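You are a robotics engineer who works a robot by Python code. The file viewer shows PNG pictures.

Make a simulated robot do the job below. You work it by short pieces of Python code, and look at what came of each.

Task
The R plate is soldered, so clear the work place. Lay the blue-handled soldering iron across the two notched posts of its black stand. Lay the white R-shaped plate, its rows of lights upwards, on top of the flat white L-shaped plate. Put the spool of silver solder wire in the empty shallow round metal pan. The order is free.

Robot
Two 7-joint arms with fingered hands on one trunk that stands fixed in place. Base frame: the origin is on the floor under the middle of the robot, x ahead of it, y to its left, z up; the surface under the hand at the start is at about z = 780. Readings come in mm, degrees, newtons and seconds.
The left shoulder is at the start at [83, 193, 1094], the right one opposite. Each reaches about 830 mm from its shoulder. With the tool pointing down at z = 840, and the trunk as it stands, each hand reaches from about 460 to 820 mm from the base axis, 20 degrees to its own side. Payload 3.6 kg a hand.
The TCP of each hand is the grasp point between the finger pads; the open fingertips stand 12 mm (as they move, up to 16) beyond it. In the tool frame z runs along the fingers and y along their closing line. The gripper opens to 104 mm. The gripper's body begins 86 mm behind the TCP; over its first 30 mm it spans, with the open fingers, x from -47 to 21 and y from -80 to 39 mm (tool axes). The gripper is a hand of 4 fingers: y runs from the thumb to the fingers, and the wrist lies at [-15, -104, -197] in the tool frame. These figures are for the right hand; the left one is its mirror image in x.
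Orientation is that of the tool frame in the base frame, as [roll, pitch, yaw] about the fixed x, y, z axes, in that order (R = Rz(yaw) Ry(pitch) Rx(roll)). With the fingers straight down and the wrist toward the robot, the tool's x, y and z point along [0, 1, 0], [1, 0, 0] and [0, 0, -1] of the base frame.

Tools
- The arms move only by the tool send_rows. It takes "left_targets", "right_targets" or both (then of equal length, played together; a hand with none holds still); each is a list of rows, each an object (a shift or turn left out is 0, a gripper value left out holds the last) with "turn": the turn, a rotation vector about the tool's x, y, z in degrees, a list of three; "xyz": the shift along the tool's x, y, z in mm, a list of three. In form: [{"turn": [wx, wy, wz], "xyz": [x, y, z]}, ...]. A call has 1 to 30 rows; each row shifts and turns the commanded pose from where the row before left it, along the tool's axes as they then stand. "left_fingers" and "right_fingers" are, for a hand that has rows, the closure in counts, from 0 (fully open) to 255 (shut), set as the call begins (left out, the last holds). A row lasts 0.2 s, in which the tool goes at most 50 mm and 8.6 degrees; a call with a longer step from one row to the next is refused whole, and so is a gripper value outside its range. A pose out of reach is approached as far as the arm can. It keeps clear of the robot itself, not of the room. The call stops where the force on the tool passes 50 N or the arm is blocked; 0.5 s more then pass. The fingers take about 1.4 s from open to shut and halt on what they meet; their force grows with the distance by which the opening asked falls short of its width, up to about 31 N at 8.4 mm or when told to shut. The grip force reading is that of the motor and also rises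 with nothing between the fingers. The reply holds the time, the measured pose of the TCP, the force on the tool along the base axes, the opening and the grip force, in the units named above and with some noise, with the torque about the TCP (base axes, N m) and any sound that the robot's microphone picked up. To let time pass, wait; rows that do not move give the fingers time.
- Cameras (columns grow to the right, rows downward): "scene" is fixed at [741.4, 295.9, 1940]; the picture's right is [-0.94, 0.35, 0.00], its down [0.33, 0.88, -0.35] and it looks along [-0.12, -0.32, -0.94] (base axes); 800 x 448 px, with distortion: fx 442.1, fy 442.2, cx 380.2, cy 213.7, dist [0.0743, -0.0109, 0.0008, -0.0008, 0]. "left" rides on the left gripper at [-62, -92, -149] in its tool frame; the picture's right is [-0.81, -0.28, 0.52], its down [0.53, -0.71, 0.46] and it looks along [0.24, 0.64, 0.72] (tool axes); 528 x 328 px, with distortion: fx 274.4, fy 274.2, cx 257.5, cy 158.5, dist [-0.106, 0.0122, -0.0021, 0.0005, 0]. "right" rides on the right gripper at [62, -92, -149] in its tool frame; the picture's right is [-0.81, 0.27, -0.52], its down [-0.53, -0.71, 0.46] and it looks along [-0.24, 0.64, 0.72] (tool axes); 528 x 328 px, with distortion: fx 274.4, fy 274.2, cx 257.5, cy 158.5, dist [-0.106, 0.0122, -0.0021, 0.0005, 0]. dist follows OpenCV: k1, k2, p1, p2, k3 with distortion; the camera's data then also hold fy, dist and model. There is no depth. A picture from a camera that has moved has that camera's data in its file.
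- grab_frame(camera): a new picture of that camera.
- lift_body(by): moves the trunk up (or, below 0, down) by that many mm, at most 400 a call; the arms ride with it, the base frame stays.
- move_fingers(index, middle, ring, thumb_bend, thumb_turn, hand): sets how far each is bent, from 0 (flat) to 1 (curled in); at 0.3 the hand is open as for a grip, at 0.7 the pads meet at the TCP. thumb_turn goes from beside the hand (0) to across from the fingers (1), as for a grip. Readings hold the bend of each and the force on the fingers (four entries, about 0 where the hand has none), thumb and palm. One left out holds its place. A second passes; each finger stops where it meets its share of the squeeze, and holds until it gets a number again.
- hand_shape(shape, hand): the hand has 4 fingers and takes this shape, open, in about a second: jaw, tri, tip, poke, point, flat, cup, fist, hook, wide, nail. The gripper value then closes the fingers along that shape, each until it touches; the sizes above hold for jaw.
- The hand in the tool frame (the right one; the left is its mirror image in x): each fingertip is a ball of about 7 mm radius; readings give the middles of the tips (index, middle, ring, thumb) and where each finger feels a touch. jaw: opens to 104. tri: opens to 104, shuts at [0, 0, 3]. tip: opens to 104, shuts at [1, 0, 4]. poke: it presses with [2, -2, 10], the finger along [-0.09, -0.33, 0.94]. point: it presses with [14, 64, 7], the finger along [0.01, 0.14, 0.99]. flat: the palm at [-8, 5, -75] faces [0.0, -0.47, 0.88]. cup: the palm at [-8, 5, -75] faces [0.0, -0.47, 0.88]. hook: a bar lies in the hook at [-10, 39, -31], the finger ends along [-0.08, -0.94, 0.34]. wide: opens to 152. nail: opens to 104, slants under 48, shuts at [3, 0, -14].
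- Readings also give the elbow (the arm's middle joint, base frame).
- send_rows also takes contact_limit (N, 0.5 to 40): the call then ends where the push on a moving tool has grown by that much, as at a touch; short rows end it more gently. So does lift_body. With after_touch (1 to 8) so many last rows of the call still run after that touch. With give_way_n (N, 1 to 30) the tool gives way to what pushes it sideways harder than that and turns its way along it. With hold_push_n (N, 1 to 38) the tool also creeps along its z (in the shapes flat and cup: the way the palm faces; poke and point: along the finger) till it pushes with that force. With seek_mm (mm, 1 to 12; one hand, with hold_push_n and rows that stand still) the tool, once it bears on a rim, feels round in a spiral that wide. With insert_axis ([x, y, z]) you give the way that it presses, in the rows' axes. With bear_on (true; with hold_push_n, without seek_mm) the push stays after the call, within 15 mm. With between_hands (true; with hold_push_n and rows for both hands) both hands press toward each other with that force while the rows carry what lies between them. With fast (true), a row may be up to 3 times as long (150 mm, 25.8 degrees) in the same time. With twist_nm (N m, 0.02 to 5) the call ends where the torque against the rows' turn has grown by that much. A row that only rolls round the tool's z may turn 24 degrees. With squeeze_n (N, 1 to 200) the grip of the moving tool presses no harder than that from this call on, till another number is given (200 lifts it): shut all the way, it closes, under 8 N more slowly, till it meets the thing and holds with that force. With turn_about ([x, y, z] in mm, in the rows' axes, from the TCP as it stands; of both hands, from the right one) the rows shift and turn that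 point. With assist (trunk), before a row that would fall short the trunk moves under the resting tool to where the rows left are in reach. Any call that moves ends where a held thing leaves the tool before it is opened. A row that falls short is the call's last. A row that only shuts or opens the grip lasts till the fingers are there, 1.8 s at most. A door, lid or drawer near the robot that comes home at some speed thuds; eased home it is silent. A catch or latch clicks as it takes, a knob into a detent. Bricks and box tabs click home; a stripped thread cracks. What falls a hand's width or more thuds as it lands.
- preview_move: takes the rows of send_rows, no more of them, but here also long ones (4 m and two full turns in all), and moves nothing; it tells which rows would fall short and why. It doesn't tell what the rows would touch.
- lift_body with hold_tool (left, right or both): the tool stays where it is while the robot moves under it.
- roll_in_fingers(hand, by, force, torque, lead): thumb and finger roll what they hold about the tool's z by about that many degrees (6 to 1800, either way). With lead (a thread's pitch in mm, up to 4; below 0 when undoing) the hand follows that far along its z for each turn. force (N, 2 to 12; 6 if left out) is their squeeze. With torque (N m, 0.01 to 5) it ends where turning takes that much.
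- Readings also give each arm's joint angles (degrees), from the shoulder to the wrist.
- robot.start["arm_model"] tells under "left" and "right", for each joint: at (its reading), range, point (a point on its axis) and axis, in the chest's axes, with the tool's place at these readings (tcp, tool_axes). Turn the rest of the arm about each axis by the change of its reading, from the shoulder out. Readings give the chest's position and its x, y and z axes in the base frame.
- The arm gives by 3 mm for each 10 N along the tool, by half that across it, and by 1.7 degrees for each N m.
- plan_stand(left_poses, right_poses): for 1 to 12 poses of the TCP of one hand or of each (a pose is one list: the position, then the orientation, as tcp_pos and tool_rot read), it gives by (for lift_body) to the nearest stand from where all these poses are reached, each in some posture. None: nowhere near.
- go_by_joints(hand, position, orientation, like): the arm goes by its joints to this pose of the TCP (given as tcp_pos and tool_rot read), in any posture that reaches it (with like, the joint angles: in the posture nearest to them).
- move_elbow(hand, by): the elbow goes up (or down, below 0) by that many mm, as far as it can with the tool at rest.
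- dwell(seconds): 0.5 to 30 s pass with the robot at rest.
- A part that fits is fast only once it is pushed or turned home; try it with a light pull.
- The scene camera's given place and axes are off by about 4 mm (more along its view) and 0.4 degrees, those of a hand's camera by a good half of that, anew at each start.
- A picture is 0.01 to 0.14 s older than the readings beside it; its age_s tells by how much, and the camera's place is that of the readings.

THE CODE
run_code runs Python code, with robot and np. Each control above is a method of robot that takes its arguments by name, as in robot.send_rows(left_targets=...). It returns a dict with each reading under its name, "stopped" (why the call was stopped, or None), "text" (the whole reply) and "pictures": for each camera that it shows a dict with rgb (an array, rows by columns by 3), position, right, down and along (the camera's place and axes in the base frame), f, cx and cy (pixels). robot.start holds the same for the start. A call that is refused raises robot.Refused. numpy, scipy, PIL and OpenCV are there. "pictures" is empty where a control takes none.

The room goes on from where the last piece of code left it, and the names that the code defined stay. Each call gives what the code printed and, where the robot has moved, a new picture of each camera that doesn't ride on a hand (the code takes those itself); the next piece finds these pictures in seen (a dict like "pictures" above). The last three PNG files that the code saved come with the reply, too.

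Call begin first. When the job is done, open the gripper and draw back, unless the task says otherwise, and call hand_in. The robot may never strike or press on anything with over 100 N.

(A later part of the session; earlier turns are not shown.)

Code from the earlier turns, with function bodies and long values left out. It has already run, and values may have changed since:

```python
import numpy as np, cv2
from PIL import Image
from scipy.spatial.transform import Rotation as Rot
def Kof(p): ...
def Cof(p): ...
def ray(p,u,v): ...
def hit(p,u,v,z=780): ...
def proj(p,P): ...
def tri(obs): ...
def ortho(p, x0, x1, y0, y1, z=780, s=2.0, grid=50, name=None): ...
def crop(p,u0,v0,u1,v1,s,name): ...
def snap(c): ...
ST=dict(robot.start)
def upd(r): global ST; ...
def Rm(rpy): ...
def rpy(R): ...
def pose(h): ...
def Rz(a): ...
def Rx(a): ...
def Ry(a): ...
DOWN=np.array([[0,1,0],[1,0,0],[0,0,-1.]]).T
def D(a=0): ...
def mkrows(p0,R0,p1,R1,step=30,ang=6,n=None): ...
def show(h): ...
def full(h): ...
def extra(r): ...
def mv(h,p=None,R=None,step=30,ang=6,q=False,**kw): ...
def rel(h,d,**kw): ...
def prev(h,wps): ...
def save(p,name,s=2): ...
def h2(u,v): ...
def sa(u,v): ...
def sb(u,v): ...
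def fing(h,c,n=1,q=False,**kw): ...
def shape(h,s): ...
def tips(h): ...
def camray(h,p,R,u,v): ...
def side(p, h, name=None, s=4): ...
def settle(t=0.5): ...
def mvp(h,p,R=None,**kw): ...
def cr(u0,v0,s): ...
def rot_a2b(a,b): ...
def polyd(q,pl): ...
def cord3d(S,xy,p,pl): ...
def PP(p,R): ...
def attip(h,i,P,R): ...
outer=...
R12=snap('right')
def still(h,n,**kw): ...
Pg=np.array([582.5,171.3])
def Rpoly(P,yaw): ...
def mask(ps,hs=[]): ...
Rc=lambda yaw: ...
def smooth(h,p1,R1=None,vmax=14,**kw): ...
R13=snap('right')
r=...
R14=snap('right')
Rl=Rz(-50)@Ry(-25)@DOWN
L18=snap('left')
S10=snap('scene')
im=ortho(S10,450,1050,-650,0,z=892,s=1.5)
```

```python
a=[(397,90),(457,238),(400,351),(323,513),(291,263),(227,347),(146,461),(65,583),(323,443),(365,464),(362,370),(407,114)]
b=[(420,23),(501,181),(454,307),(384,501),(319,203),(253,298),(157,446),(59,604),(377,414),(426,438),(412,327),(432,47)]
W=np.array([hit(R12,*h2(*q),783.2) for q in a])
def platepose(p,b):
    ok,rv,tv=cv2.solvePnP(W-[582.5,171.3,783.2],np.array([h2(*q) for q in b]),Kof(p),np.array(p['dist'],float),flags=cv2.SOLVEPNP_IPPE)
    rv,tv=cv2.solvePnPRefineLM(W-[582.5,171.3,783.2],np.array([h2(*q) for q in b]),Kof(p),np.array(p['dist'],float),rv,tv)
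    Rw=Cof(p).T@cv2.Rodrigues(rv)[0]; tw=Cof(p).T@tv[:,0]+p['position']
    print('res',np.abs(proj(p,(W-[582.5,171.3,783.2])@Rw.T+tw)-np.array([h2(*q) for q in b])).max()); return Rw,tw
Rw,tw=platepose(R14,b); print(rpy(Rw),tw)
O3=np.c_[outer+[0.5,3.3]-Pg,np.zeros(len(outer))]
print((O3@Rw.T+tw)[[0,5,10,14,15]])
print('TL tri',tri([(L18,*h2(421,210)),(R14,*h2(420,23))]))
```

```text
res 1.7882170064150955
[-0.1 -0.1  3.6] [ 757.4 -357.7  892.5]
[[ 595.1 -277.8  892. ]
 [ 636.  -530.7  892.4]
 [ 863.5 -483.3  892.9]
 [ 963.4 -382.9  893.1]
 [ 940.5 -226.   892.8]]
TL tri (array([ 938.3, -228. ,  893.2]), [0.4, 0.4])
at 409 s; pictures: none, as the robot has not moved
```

```python
Rn=pose('right')[1]
r=smooth('right',[757,-358,858],Rn,vmax=5,contact_limit=3)
crop(snap('left'),200,0,528,200,4,'a.png')
if not r['stopped']: r=smooth('right',[757,-357,812],Rn,vmax=5,contact_limit=2.5)
crop(snap('left'),200,0,528,200,4,'b.png'); save(snap('right'),'r1.png')
```

```text
right t 413.0 pos [756.1, -356.4, 856.9] rot [179.2, 0.5, 94.3] F [0.1, 0.1, -2.2] T [0.0, 0.06, -0.02] open 57.8 grip 13.7 stop None
    [5.2, 4.8, 0.0, 0.0, 10.8, 0.0]
right t 417.6 pos [755.4, -356.2, 812.8] rot [179.2, 0.5, 94.3] F [1.7, 0.3, -1.9] T [0.02, 0.09, 0.0] open 57.8 grip 14.2 stop None
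    [5.1, 4.9, 0.1, 0.1, 10.6, 0.1]
at 418 s; pictures: scene, a.png, b.png, r1.png
```

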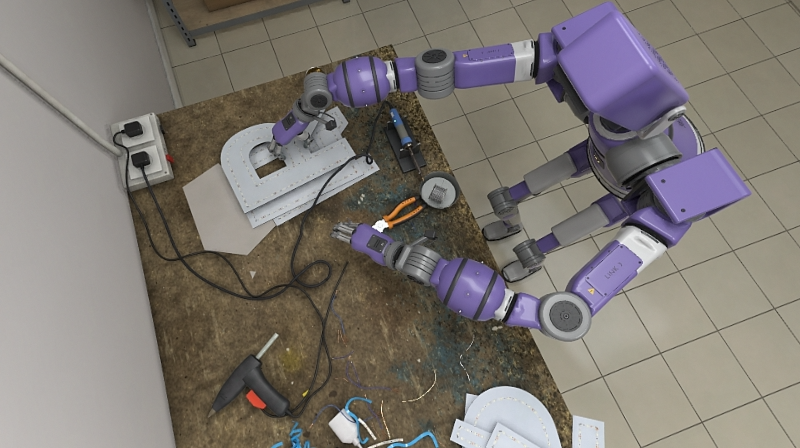

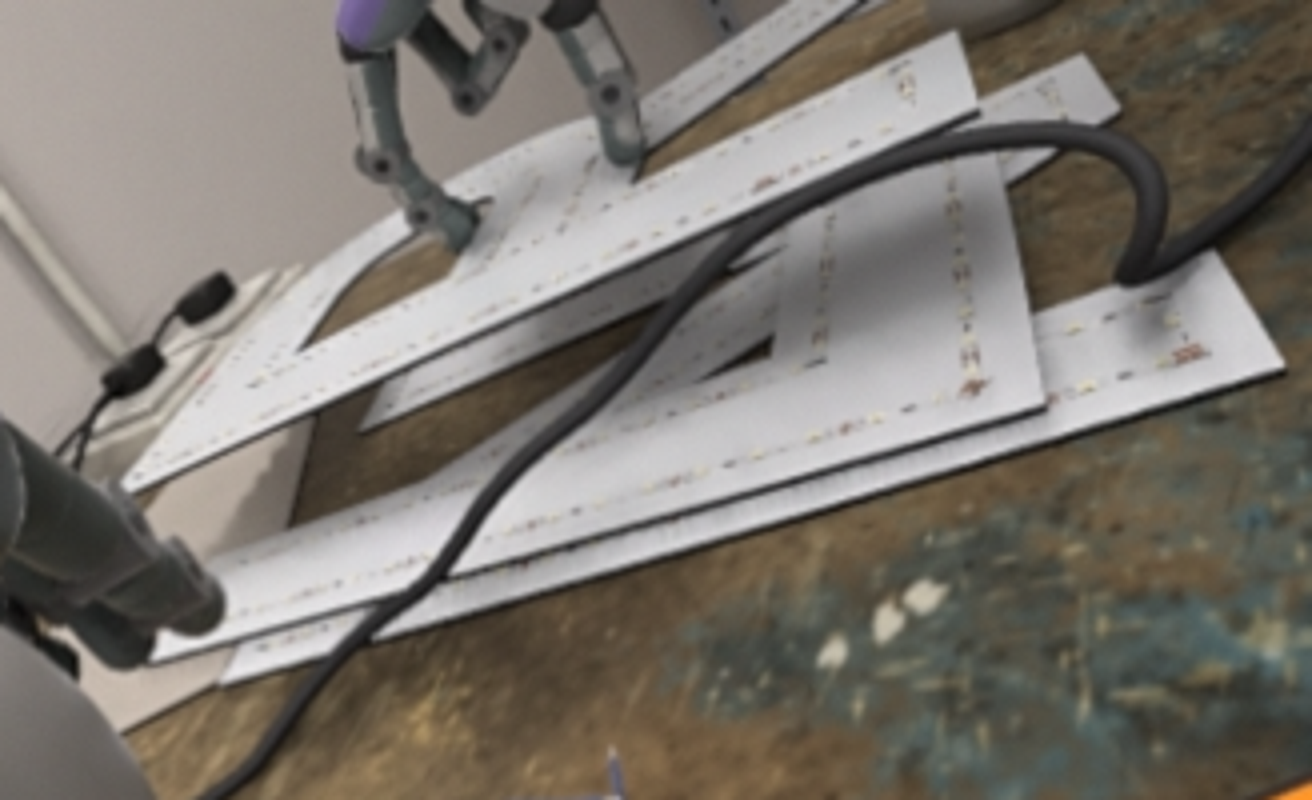

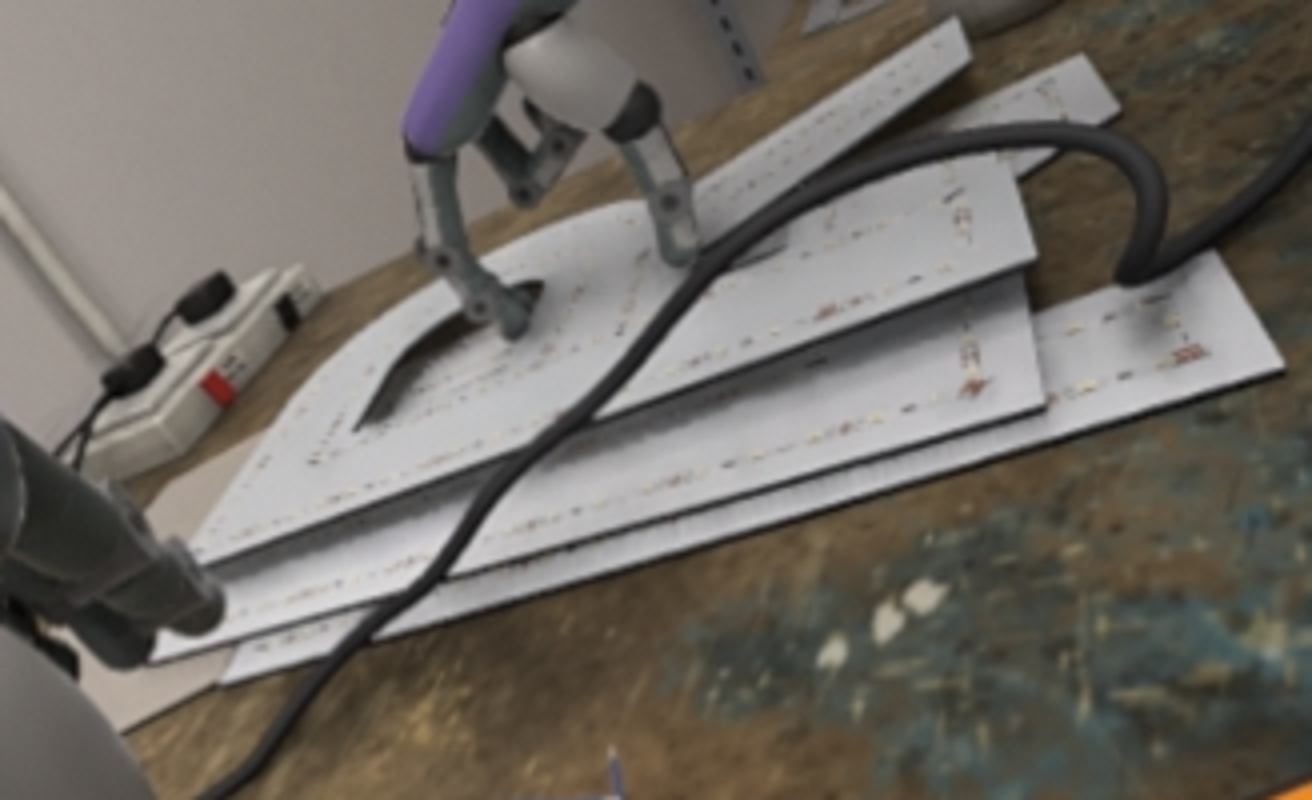

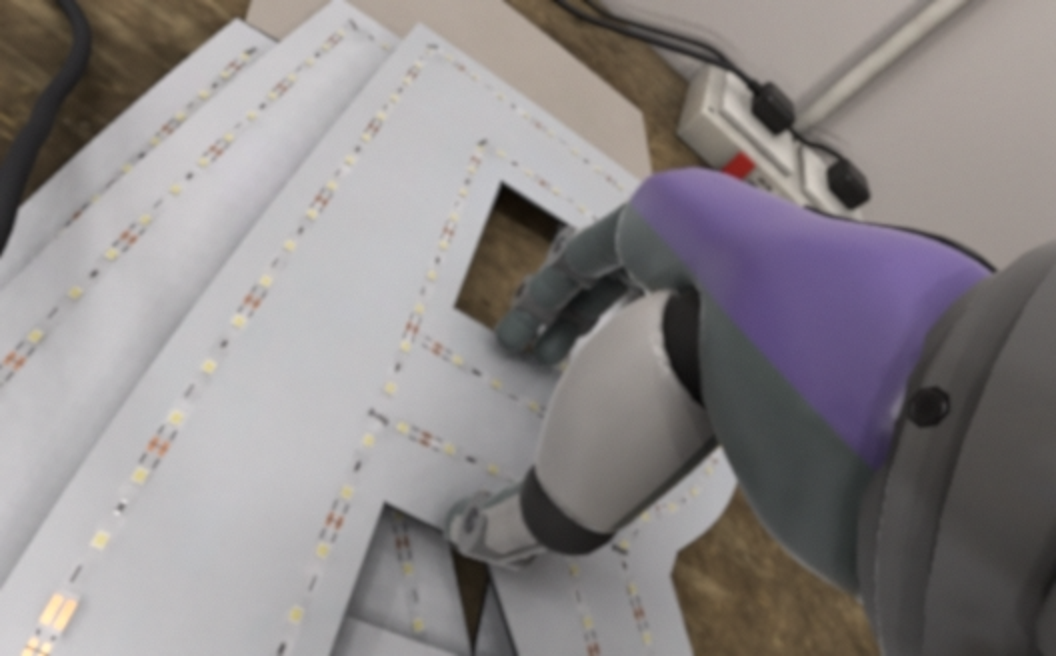

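```python
r=smooth('right',[753,-312,807],Rc(3.9),vmax=5,contact_limit=2.5)
L19=snap('left'); crop(L19,200,0,528,200,4,'a.png'); R15=snap('right'); save(R15,'r1.png')
Rw,tw=platepose(R15,b); print(rpy(Rw),tw); print((O3@Rw.T+tw)[[0,5,10,14,15]])
ortho(snap('scene'),500,1000,-560,-60,z=795,s=2,name='b.png')
```

```text
>> right joints allow a turn about the tool's z of: [0.0, 0.0] | stopped in row 5 (right hand): the held thing left the tool; the commanded pose is now the measured one
right t 420.4 pos [755.6, -351.5, 813.1] rot [179.1, 0.5, 94.3] F [1.3, -0.1, 0.5] T [0.0, -0.02, 0.01] open 4.1 grip 0.0 stop None
    [0.0, 0.0, 0.0, 0.1, 0.0, 0.0]
res 1.7774157021833048
[-0.  -0.2  3.7] [ 756.3 -350.2  801.9]
[[ 593.8 -270.6  801.4]
 [ 635.3 -523.5  801.6]
 [ 862.7 -475.5  802.3]
 [ 962.3 -374.8  802.6]
 [ 939.  -218.   802.5]]
at 420 s; pictures: scene, a.png, r1.png, b.png
```

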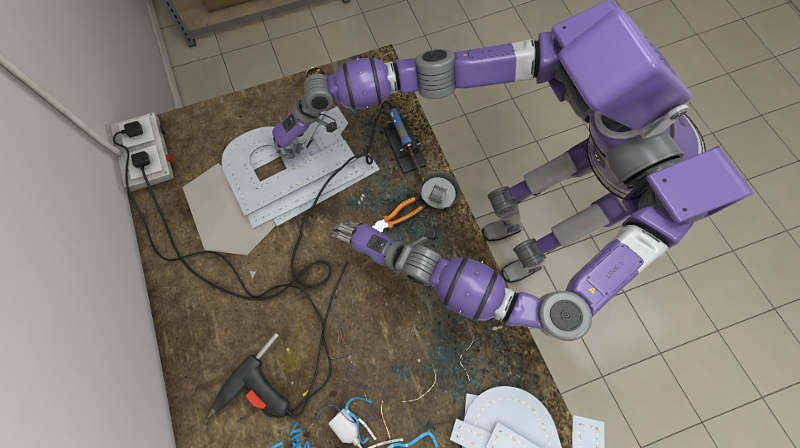

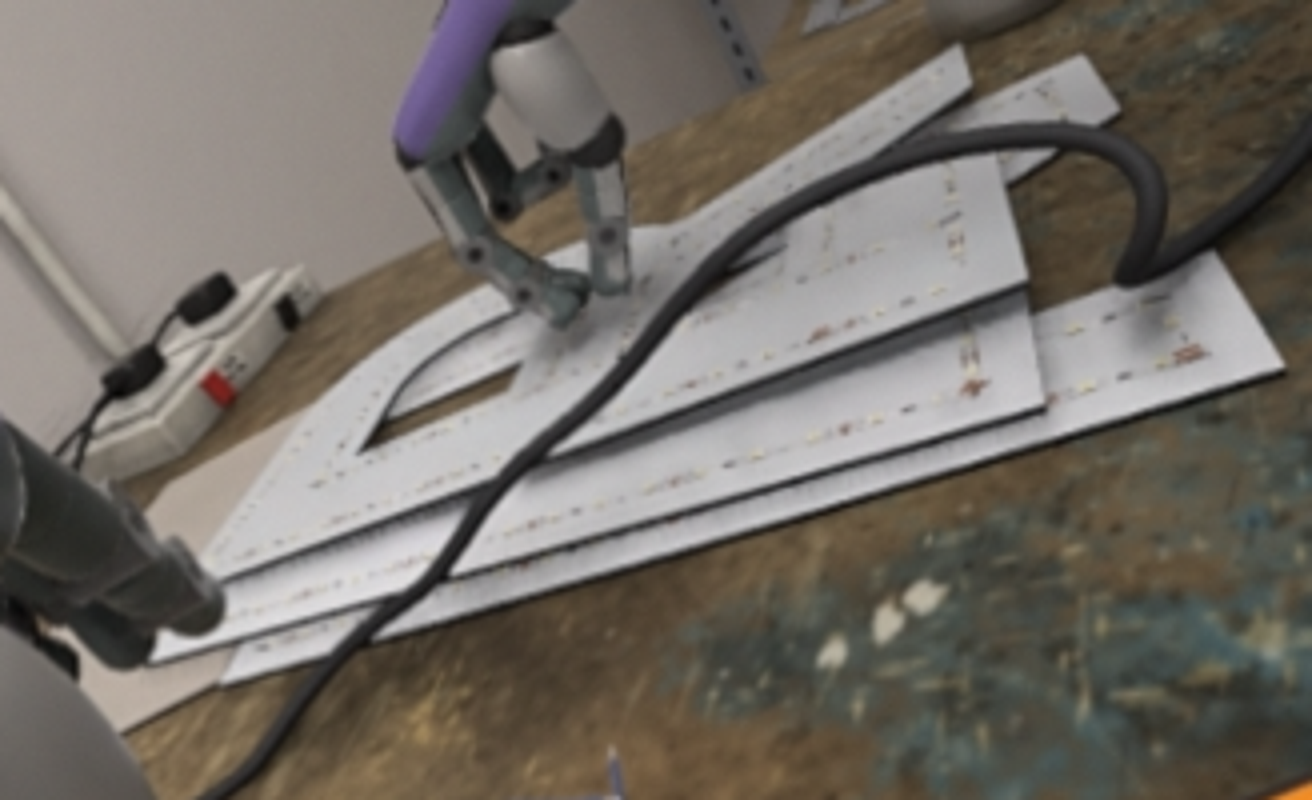

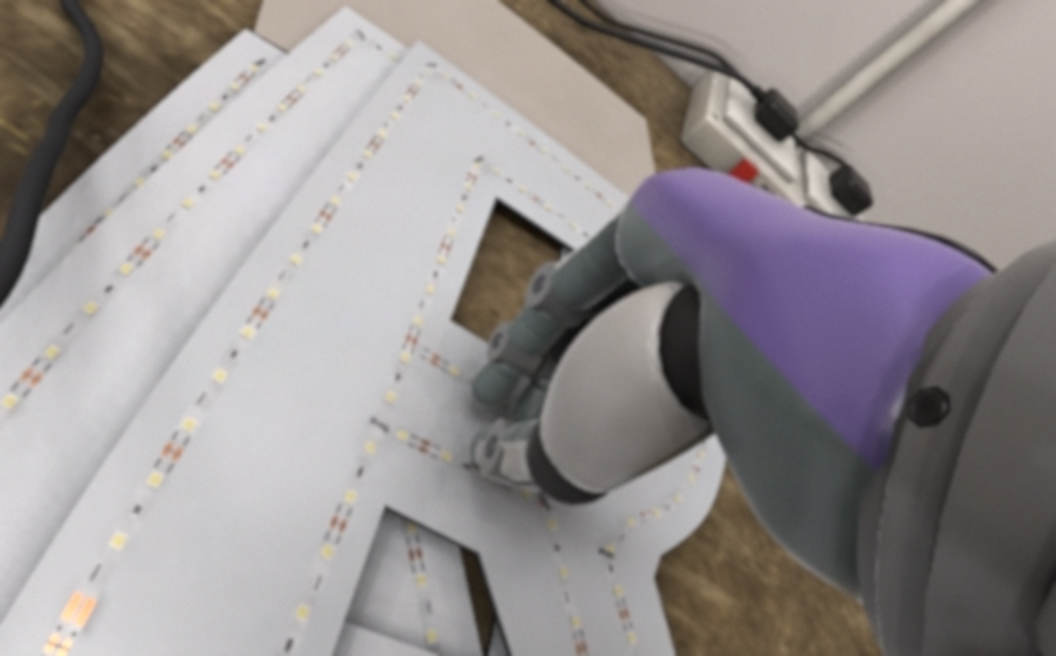

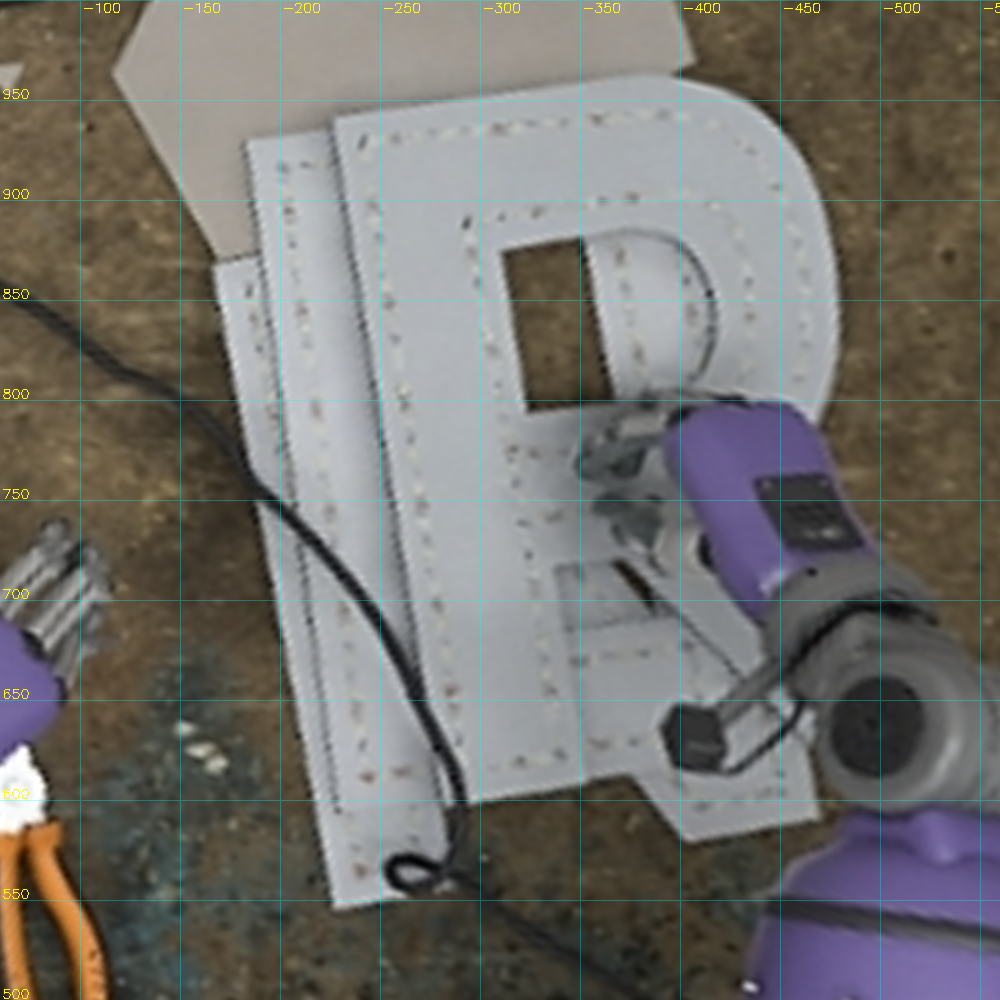

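```python
b2=[(417,41),(495,199),(451,320),(386,506),(327,213),(260,317),(173,452),(80,607),(379,424),(425,446),(410,341),(430,66)]
Rw,tw=platepose(R15,b2); print(rpy(Rw),tw); print((O3@Rw.T+tw)[[0,5,10,14,15]])
mvp('right',[756,-356,835],Rc(4),step=6)
fing('right',25,n=3)
R16=snap('right'); save(R16,'r1.png'); ortho(R16,660,880,-440,-220,z=789,s=4,grid=20,name='a.png')
```

```text
res 2.7761749599318506
[2.4 1.2 3.8] [ 758.1 -353.4  791.3]
[[ 595.6 -274.2  798.4]
 [ 637.4 -526.8  787.4]
 [ 864.6 -478.4  783.8]
 [ 964.1 -377.6  785.4]
 [ 940.7 -220.9  792.2]]
right t 422.7 pos [755.9, -356.0, 835.3] rot [178.7, -0.1, 94.2] F [0.1, -0.3, 0.2] T [-0.03, 0.04, 0.0] open 0.0 grip 14.2 stop None
right t 424.1 pos [755.9, -355.9, 835.3] rot [178.7, -0.1, 94.2] F [0.0, 0.7, -0.7] T [0.0, 0.01, 0.03] open 96.2 grip 0.1 stop None
    {'shape': 'tri', 'bend': [0.35, 0.34, 0.95, 0.33, 0.98], 'finger forces': [0.0, 0.1, 0.0, 0.0, 0.1, 0.1], 'fingertips': [[8.5, 49.0, 5.5], [-9.0, 53.9, 3.9], [-25.1, -6.6, -55.0], [0.0, -54.9, 3.4]], 'joint angles': [111.1, 26.9, -61.4, 20.8, 74.7, -51.1, -16.1], 'elbow': [369.2, -311.5, 1050.5]}
  >> right joints allow a turn about the tool's z of: [50.0, 0.0]
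at 424 s; pictures: scene, r1.png, a.png
```

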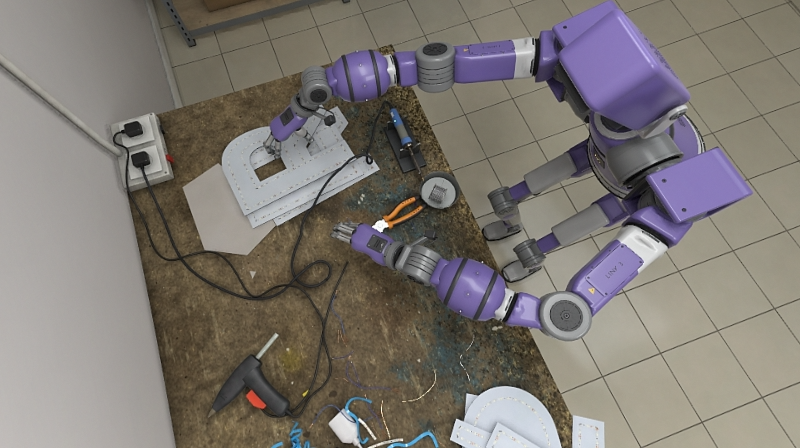

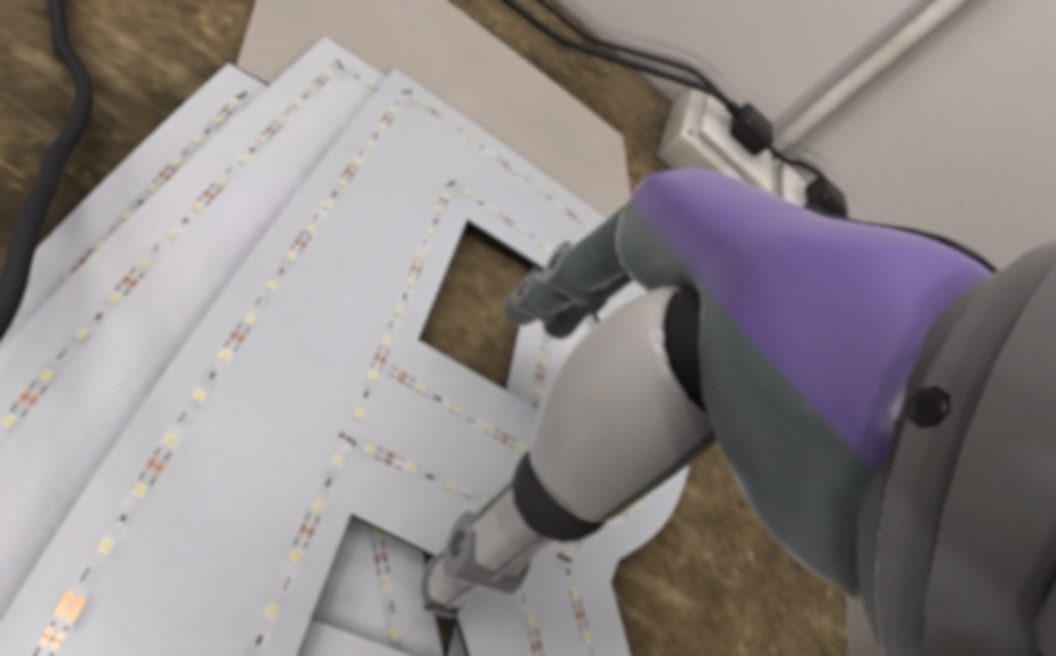

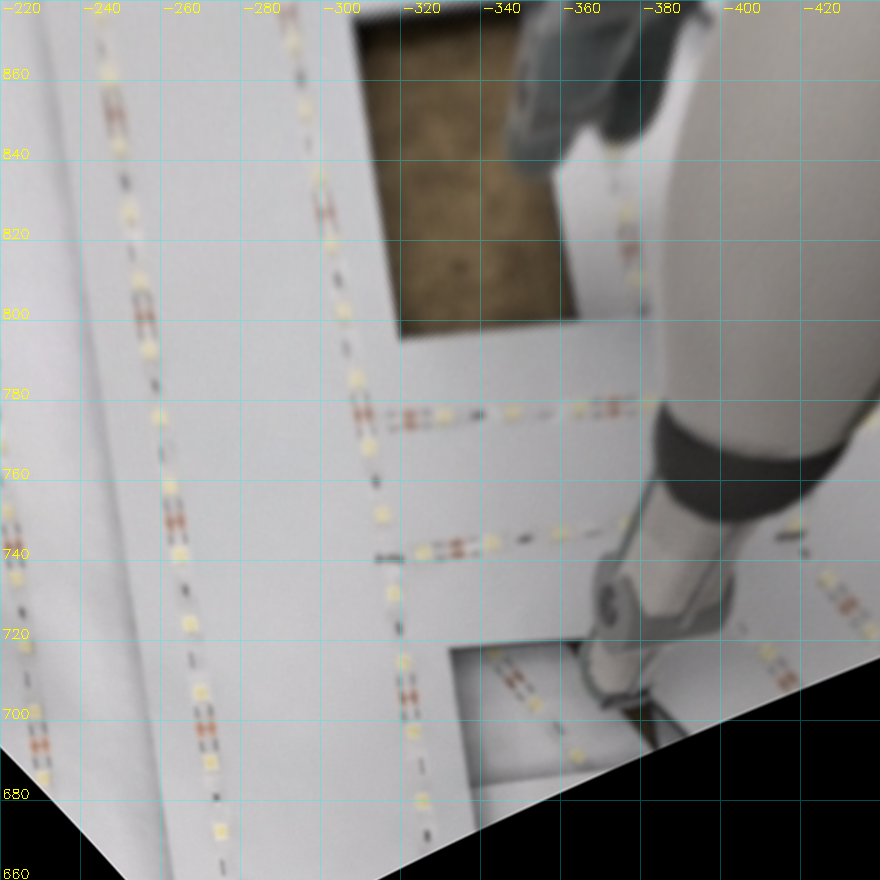

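```python
r=upd(robot.lift_body(by=-70,hold_tool='both')); extra(r); full('right'); show('left'); print(ST['chest position'])
Rt=Rx(2.0)@Ry(1.0)@Rz(4.9)@Ry(-0.9)@DOWN
prev('right',[([758,-354,810],Rt),([758,-354,795],Rt),([758,-354,803],Rc(4.9)),([753,-293,803],Rc(4.9))])
mvp('right',[758.5,-354,812],Rt,step=5)
mvp('right',[758.5,-354,795.5],Rt,step=1.5,contact_limit=2); full('right'); print(tips('right'))
save(snap('right'),'r1.png'); crop(snap('left'),200,0,528,200,4,'a.png')
```

```text
right t 425.9 pos [756.4, -355.3, 836.2] rot [178.9, -0.3, 93.7] F [0.4, -0.2, -0.7] T [0.0, 0.01, 0.03] open 96.2 grip 0.1 stop None
    {'shape': 'tri', 'bend': [0.35, 0.34, 0.95, 0.33, 0.98], 'finger forces': [0.0, 0.0, 0.0, 0.0, 0.0, 0.0], 'fingertips': [[8.5, 49.0, 5.5], [-9.0, 53.9, 3.9], [-25.1, -6.6, -55.0], [0.0, -54.9, 3.4]], 'joint angles': [117.9, 35.3, -63.5, 38.5, 71.5, -59.8, -4.3], 'elbow': [359.2, -351.3, 1005.2]}
left t 425.9 pos [677.1, -28.8, 864.9] rot [154.9, 0.1, 40.0] F [-0.3, 0.3, -0.7] T [0.01, 0.03, -0.03] open 103.0 grip 0.0 stop None
[78.5, -0.0, 1041.3]
every row is in reach
right fingertips at the last pose, as now bent (base frame): [[801.0, -281.0, 796.0], [807.0, -298.0, 798.0], [747.0, -319.0, 857.0], [698.0, -298.0, 798.0]]
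right t 428.4 pos [758.6, -353.6, 811.6] rot [180.0, -2.0, 95.2] F [-0.5, 0.0, 0.2] T [0.04, -0.01, -0.01] open 96.3 grip 0.0 stop None
right t 432.2 pos [758.9, -354.8, 795.3] rot [-179.9, -1.9, 95.1] F [0.6, 0.1, 0.7] T [0.04, 0.01, 0.0] open 96.2 grip 0.1 stop None
right t 432.2 pos [758.9, -354.8, 795.3] rot [-179.9, -1.9, 95.1] F [0.6, 0.1, 0.7] T [0.04, 0.01, 0.0] open 96.2 grip 0.1 stop None
    {'shape': 'tri', 'bend': [0.34, 0.34, 0.95, 0.33, 0.98], 'finger forces': [0.0, 0.1, 0.0, 0.0, 0.3, 0.1], 'fingertips': [[8.3, 50.8, 5.4], [-9.0, 53.9, 3.9], [-25.1, -6.6, -55.0], [0.0, -54.9, 3.4]], 'joint angles': [115.4, 31.2, -60.8, 28.7, 74.5, -56.8, -12.6], 'elbow': [372.4, -334.5, 988.3]}
[[ 808.7 -341.8  790.1]
 [ 813.4 -358.8  791. ]
 [ 754.8 -382.2  849.4]
 [ 704.2 -359.6  792. ]]
at 432 s; pictures: scene, r1.png, a.png
```

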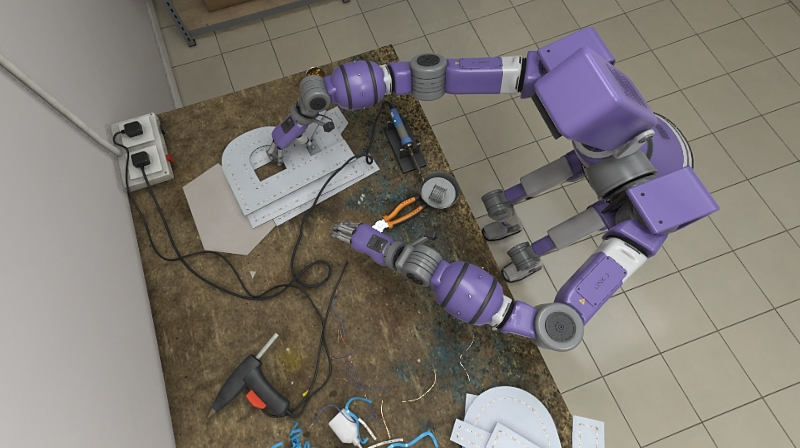

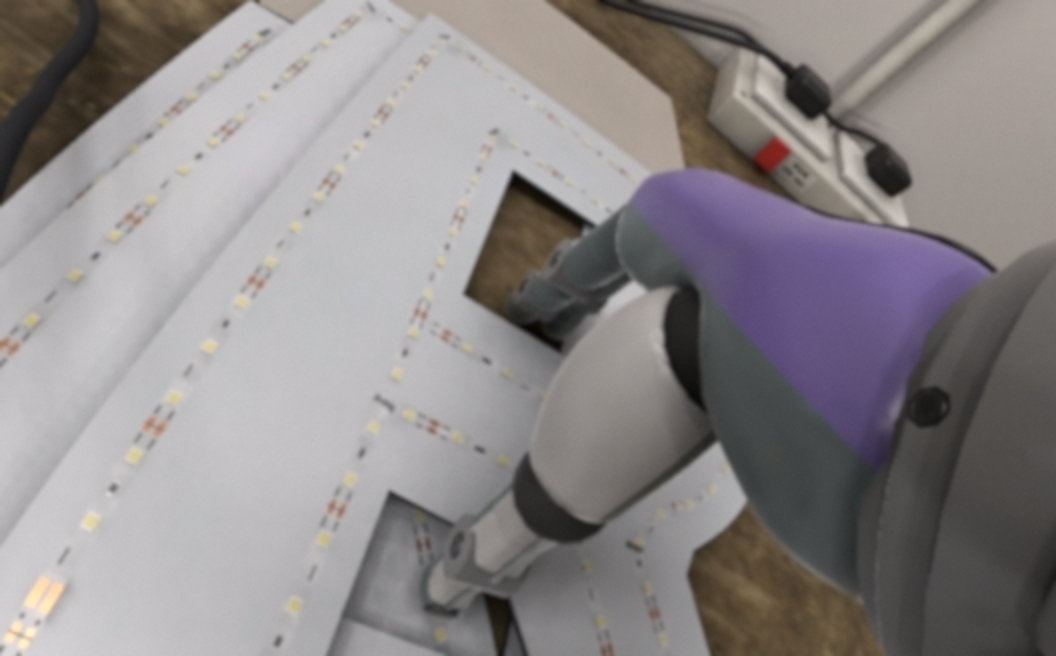

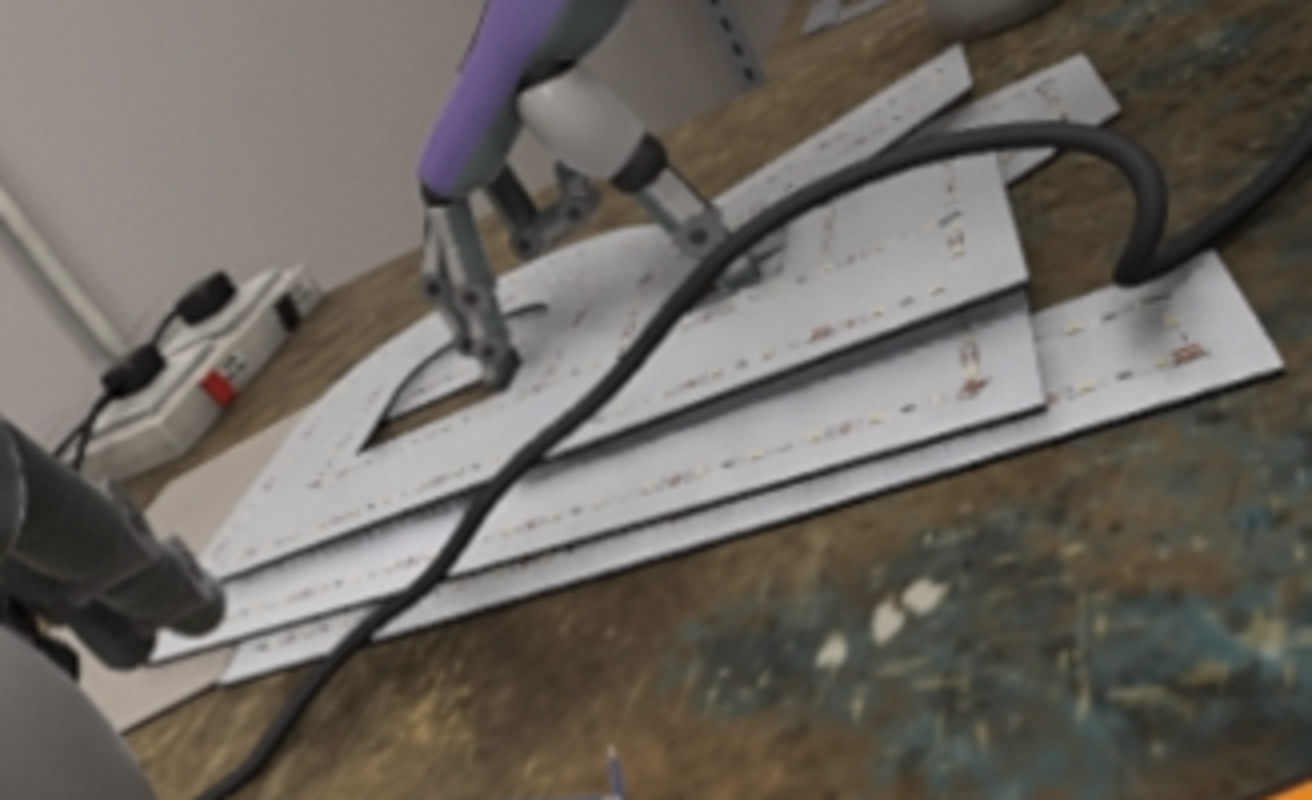

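```python
rel('right',[0,0,1.0],q=True)
fing('right',255,n=6,squeeze_n=14)
crop(snap('left'),200,0,528,200,4,'a.png')
r=smooth('right',[758,-354,803],Rc(4.9),vmax=2)
R17=snap('right'); save(R17,'r1.png'); crop(snap('left'),200,0,528,200,4,'b.png'); full('right')
```

```text
right t 435.1 pos [758.3, -356.5, 794.7] rot [-180.0, -1.9, 95.1] F [0.8, -0.7, 0.6] T [0.02, -0.02, 0.01] open 79.8 grip 13.9 stop None
    {'shape': 'tri', 'bend': [0.36, 0.41, 1.0, 0.43, 0.99], 'finger forces': [4.8, 8.5, 0.0, 0.1, 12.9, 0.1], 'fingertips': [[8.6, 46.1, 6.0], [-9.5, 45.0, 3.6], [-25.4, -5.3, -64.3], [0.0, -42.3, 3.1]], 'joint angles': [115.4, 31.4, -60.8, 29.0, 74.5, -56.8, -12.6], 'elbow': [372.4, -334.0, 989.4]}
  >> right joints allow a turn about the tool's z of: [60.0, 0.0]
  >> right joints allow a turn about the tool's z of: [60.0, -10.0] | stopped in row 7 (right hand): the held thing left the tool; the commanded pose is now the measured one
right t 438.6 pos [759.0, -353.6, 804.2] rot [179.0, -0.4, 94.5] F [-1.3, -0.8, 0.9] T [-0.02, 0.04, -0.01] open 6.8 grip 0.0 stop None
    [0.1, 0.0, 0.1, 0.0, 0.9, 0.0]
right t 438.6 pos [759.0, -353.6, 804.2] rot [179.0, -0.4, 94.5] F [-1.3, -0.8, 0.9] T [-0.02, 0.04, -0.01] open 6.8 grip 0.0 stop None
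    {'shape': 'tri', 'bend': [0.62, 0.69, 0.95, 0.69, 1.0], 'finger forces': [0.1, 0.0, 0.1, 0.0, 0.9, 0.0], 'fingertips': [[8.7, 17.4, 4.6], [-9.3, 7.0, 4.5], [-25.8, -6.6, -56.3], [0.3, -8.9, 3.6]], 'joint angles': [114.8, 34.0, -62.0, 36.2, 71.6, -56.8, -6.8], 'elbow': [362.4, -346.2, 988.0]}
at 439 s; pictures: scene, a.png, r1.png, b.png
```

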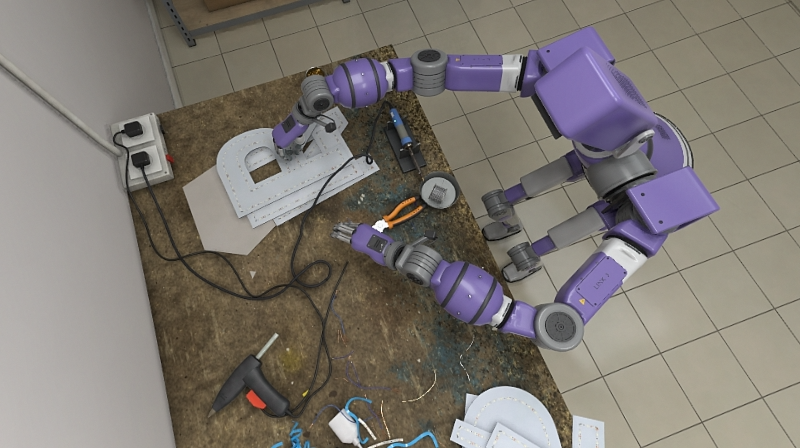

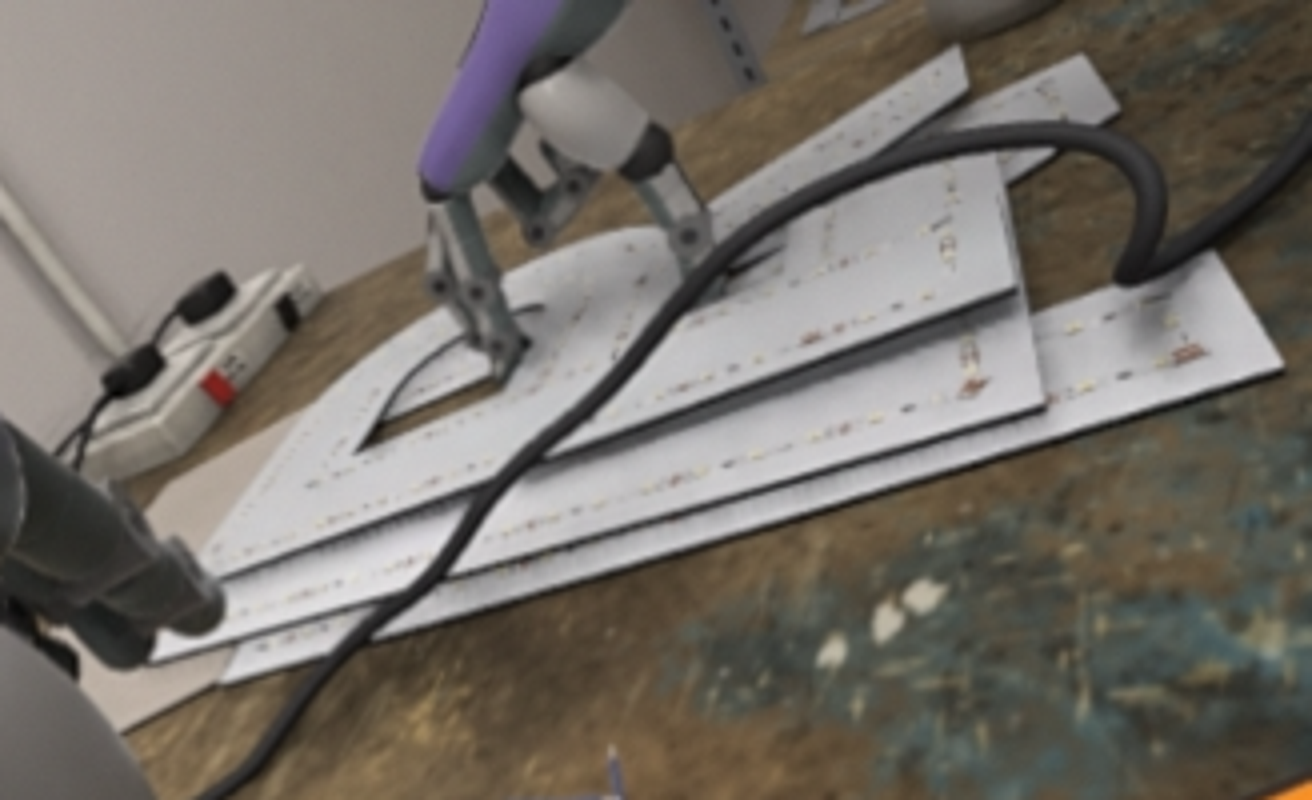

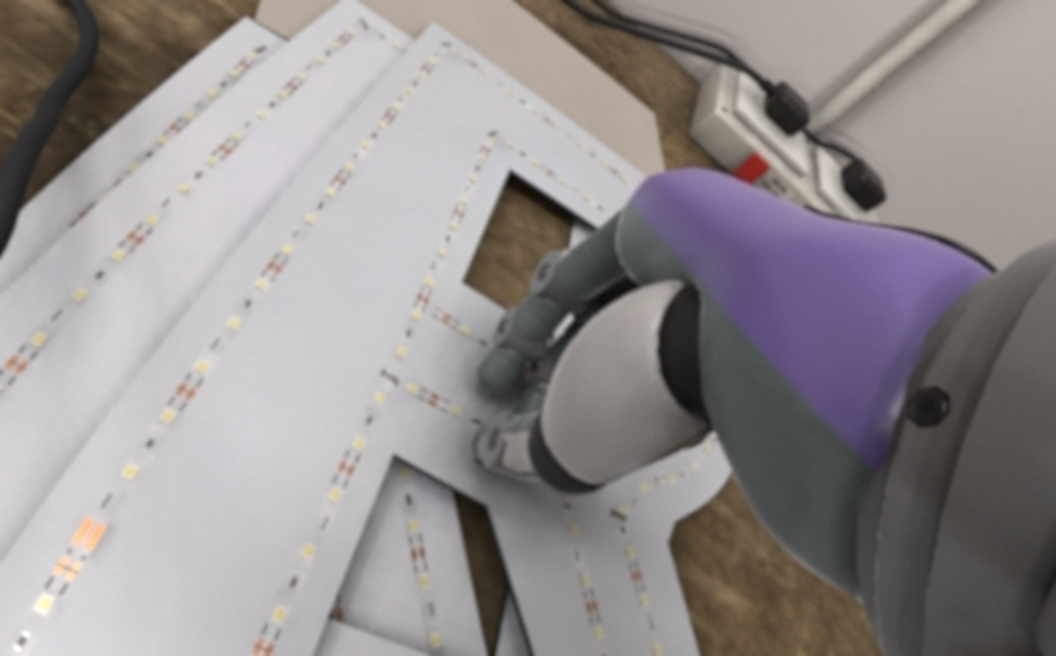

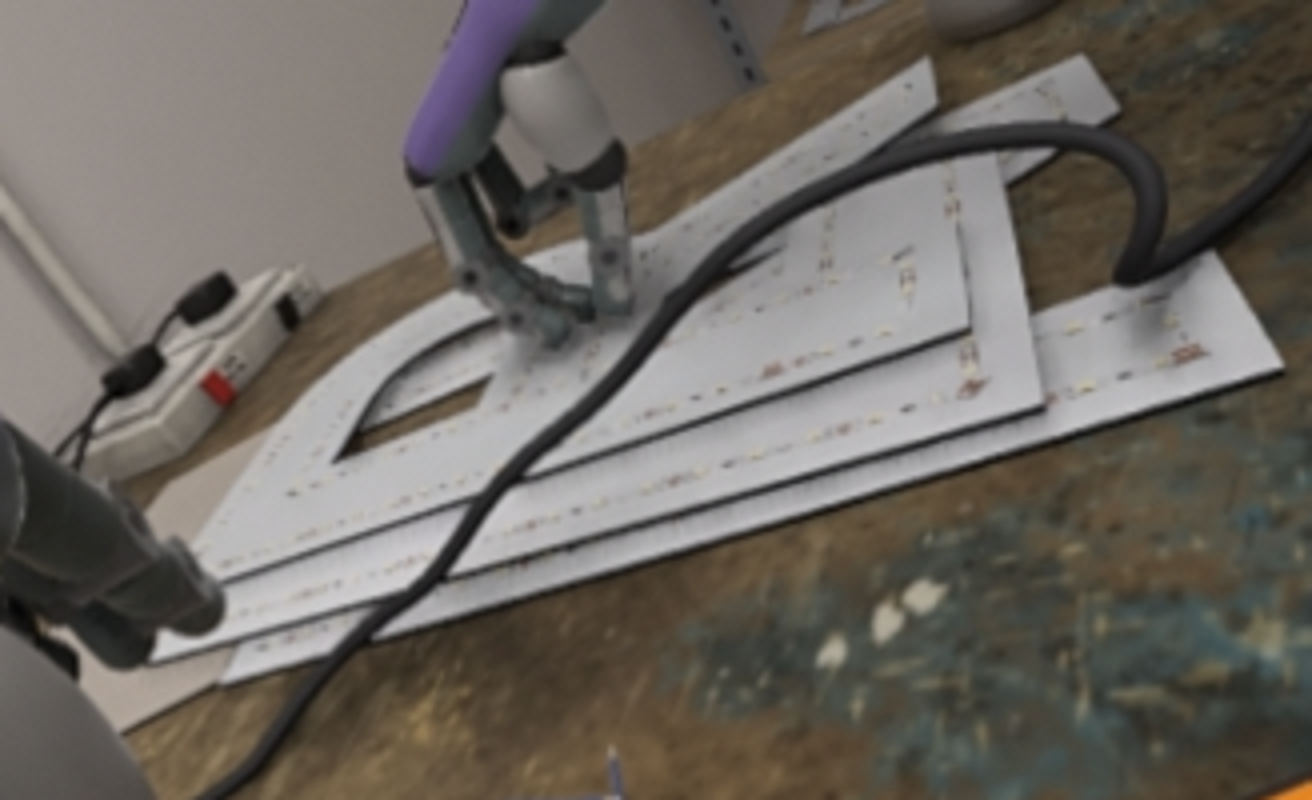

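```python
mvp('right',[765,-354,830],Rc(4.5),step=5)
fing('right',85,n=3); settle(1)
r=upd(robot.lift_body(by=-70,hold_tool='both')); extra(r); full('right'); show('left'); print(ST['chest position'])
settle(); R18=snap('right'); save(R18,'r1.png'); ortho(R18,680,900,-440,-220,z=791,s=4,grid=20,name='a.png')
ortho(snap('scene'),500,1000,-560,-60,z=790,s=2,name='b.png')
```

```text
right t 441.4 pos [764.5, -353.4, 828.5] rot [179.2, 0.1, 94.7] F [-0.4, 0.3, -0.9] T [-0.03, 0.01, 0.06] open 0.1 grip 13.8 stop None
right t 443.1 pos [764.5, -353.4, 828.5] rot [179.2, 0.1, 94.7] F [-0.1, -0.9, -0.4] T [0.0, -0.01, 0.0] open 70.0 grip 0.0 stop None
    {'shape': 'tri', 'bend': [0.43, 0.43, 0.95, 0.43, 0.99], 'finger forces': [0.0, 0.0, 0.0, 0.0, 0.1, 0.0], 'fingertips': [[9.1, 41.7, 4.7], [-8.5, 41.8, 3.8], [-25.4, -7.1, -54.7], [-0.9, -42.8, 3.7]], 'joint angles': [118.6, 31.2, -61.5, 30.5, 71.3, -58.9, -9.6], 'elbow': [372.9, -331.7, 1002.3]}
  >> right joints allow a turn about the tool's z of: [60.0, 0.0]
right t 445.9 pos [764.3, -355.1, 831.3] rot [179.1, 0.1, 94.7] F [-0.8, -0.6, -0.3] T [0.0, 0.01, -0.03] open 70.0 grip 0.0 stop None
    {'shape': 'tri', 'bend': [0.43, 0.43, 0.95, 0.43, 0.99], 'finger forces': [0.0, 0.0, 0.0, 0.0, 0.1, 0.0], 'fingertips': [[9.1, 41.7, 4.7], [-8.5, 41.8, 3.8], [-25.4, -7.1, -54.7], [-0.9, -42.8, 3.7]], 'joint angles': [127.9, 36.8, -62.6, 41.9, 70.7, -67.7, -3.0], 'elbow': [379.2, -357.0, 960.5]}
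left t 445.9 pos [678.5, -28.5, 863.8] rot [154.9, 0.1, 39.9] F [0.9, 0.1, -0.4] T [-0.06, 0.0, 0.01] open 103.0 grip 0.1 stop None
[97.6, 0.3, 969.1]
at 446 s; pictures: scene, r1.png, a.png, b.png
```

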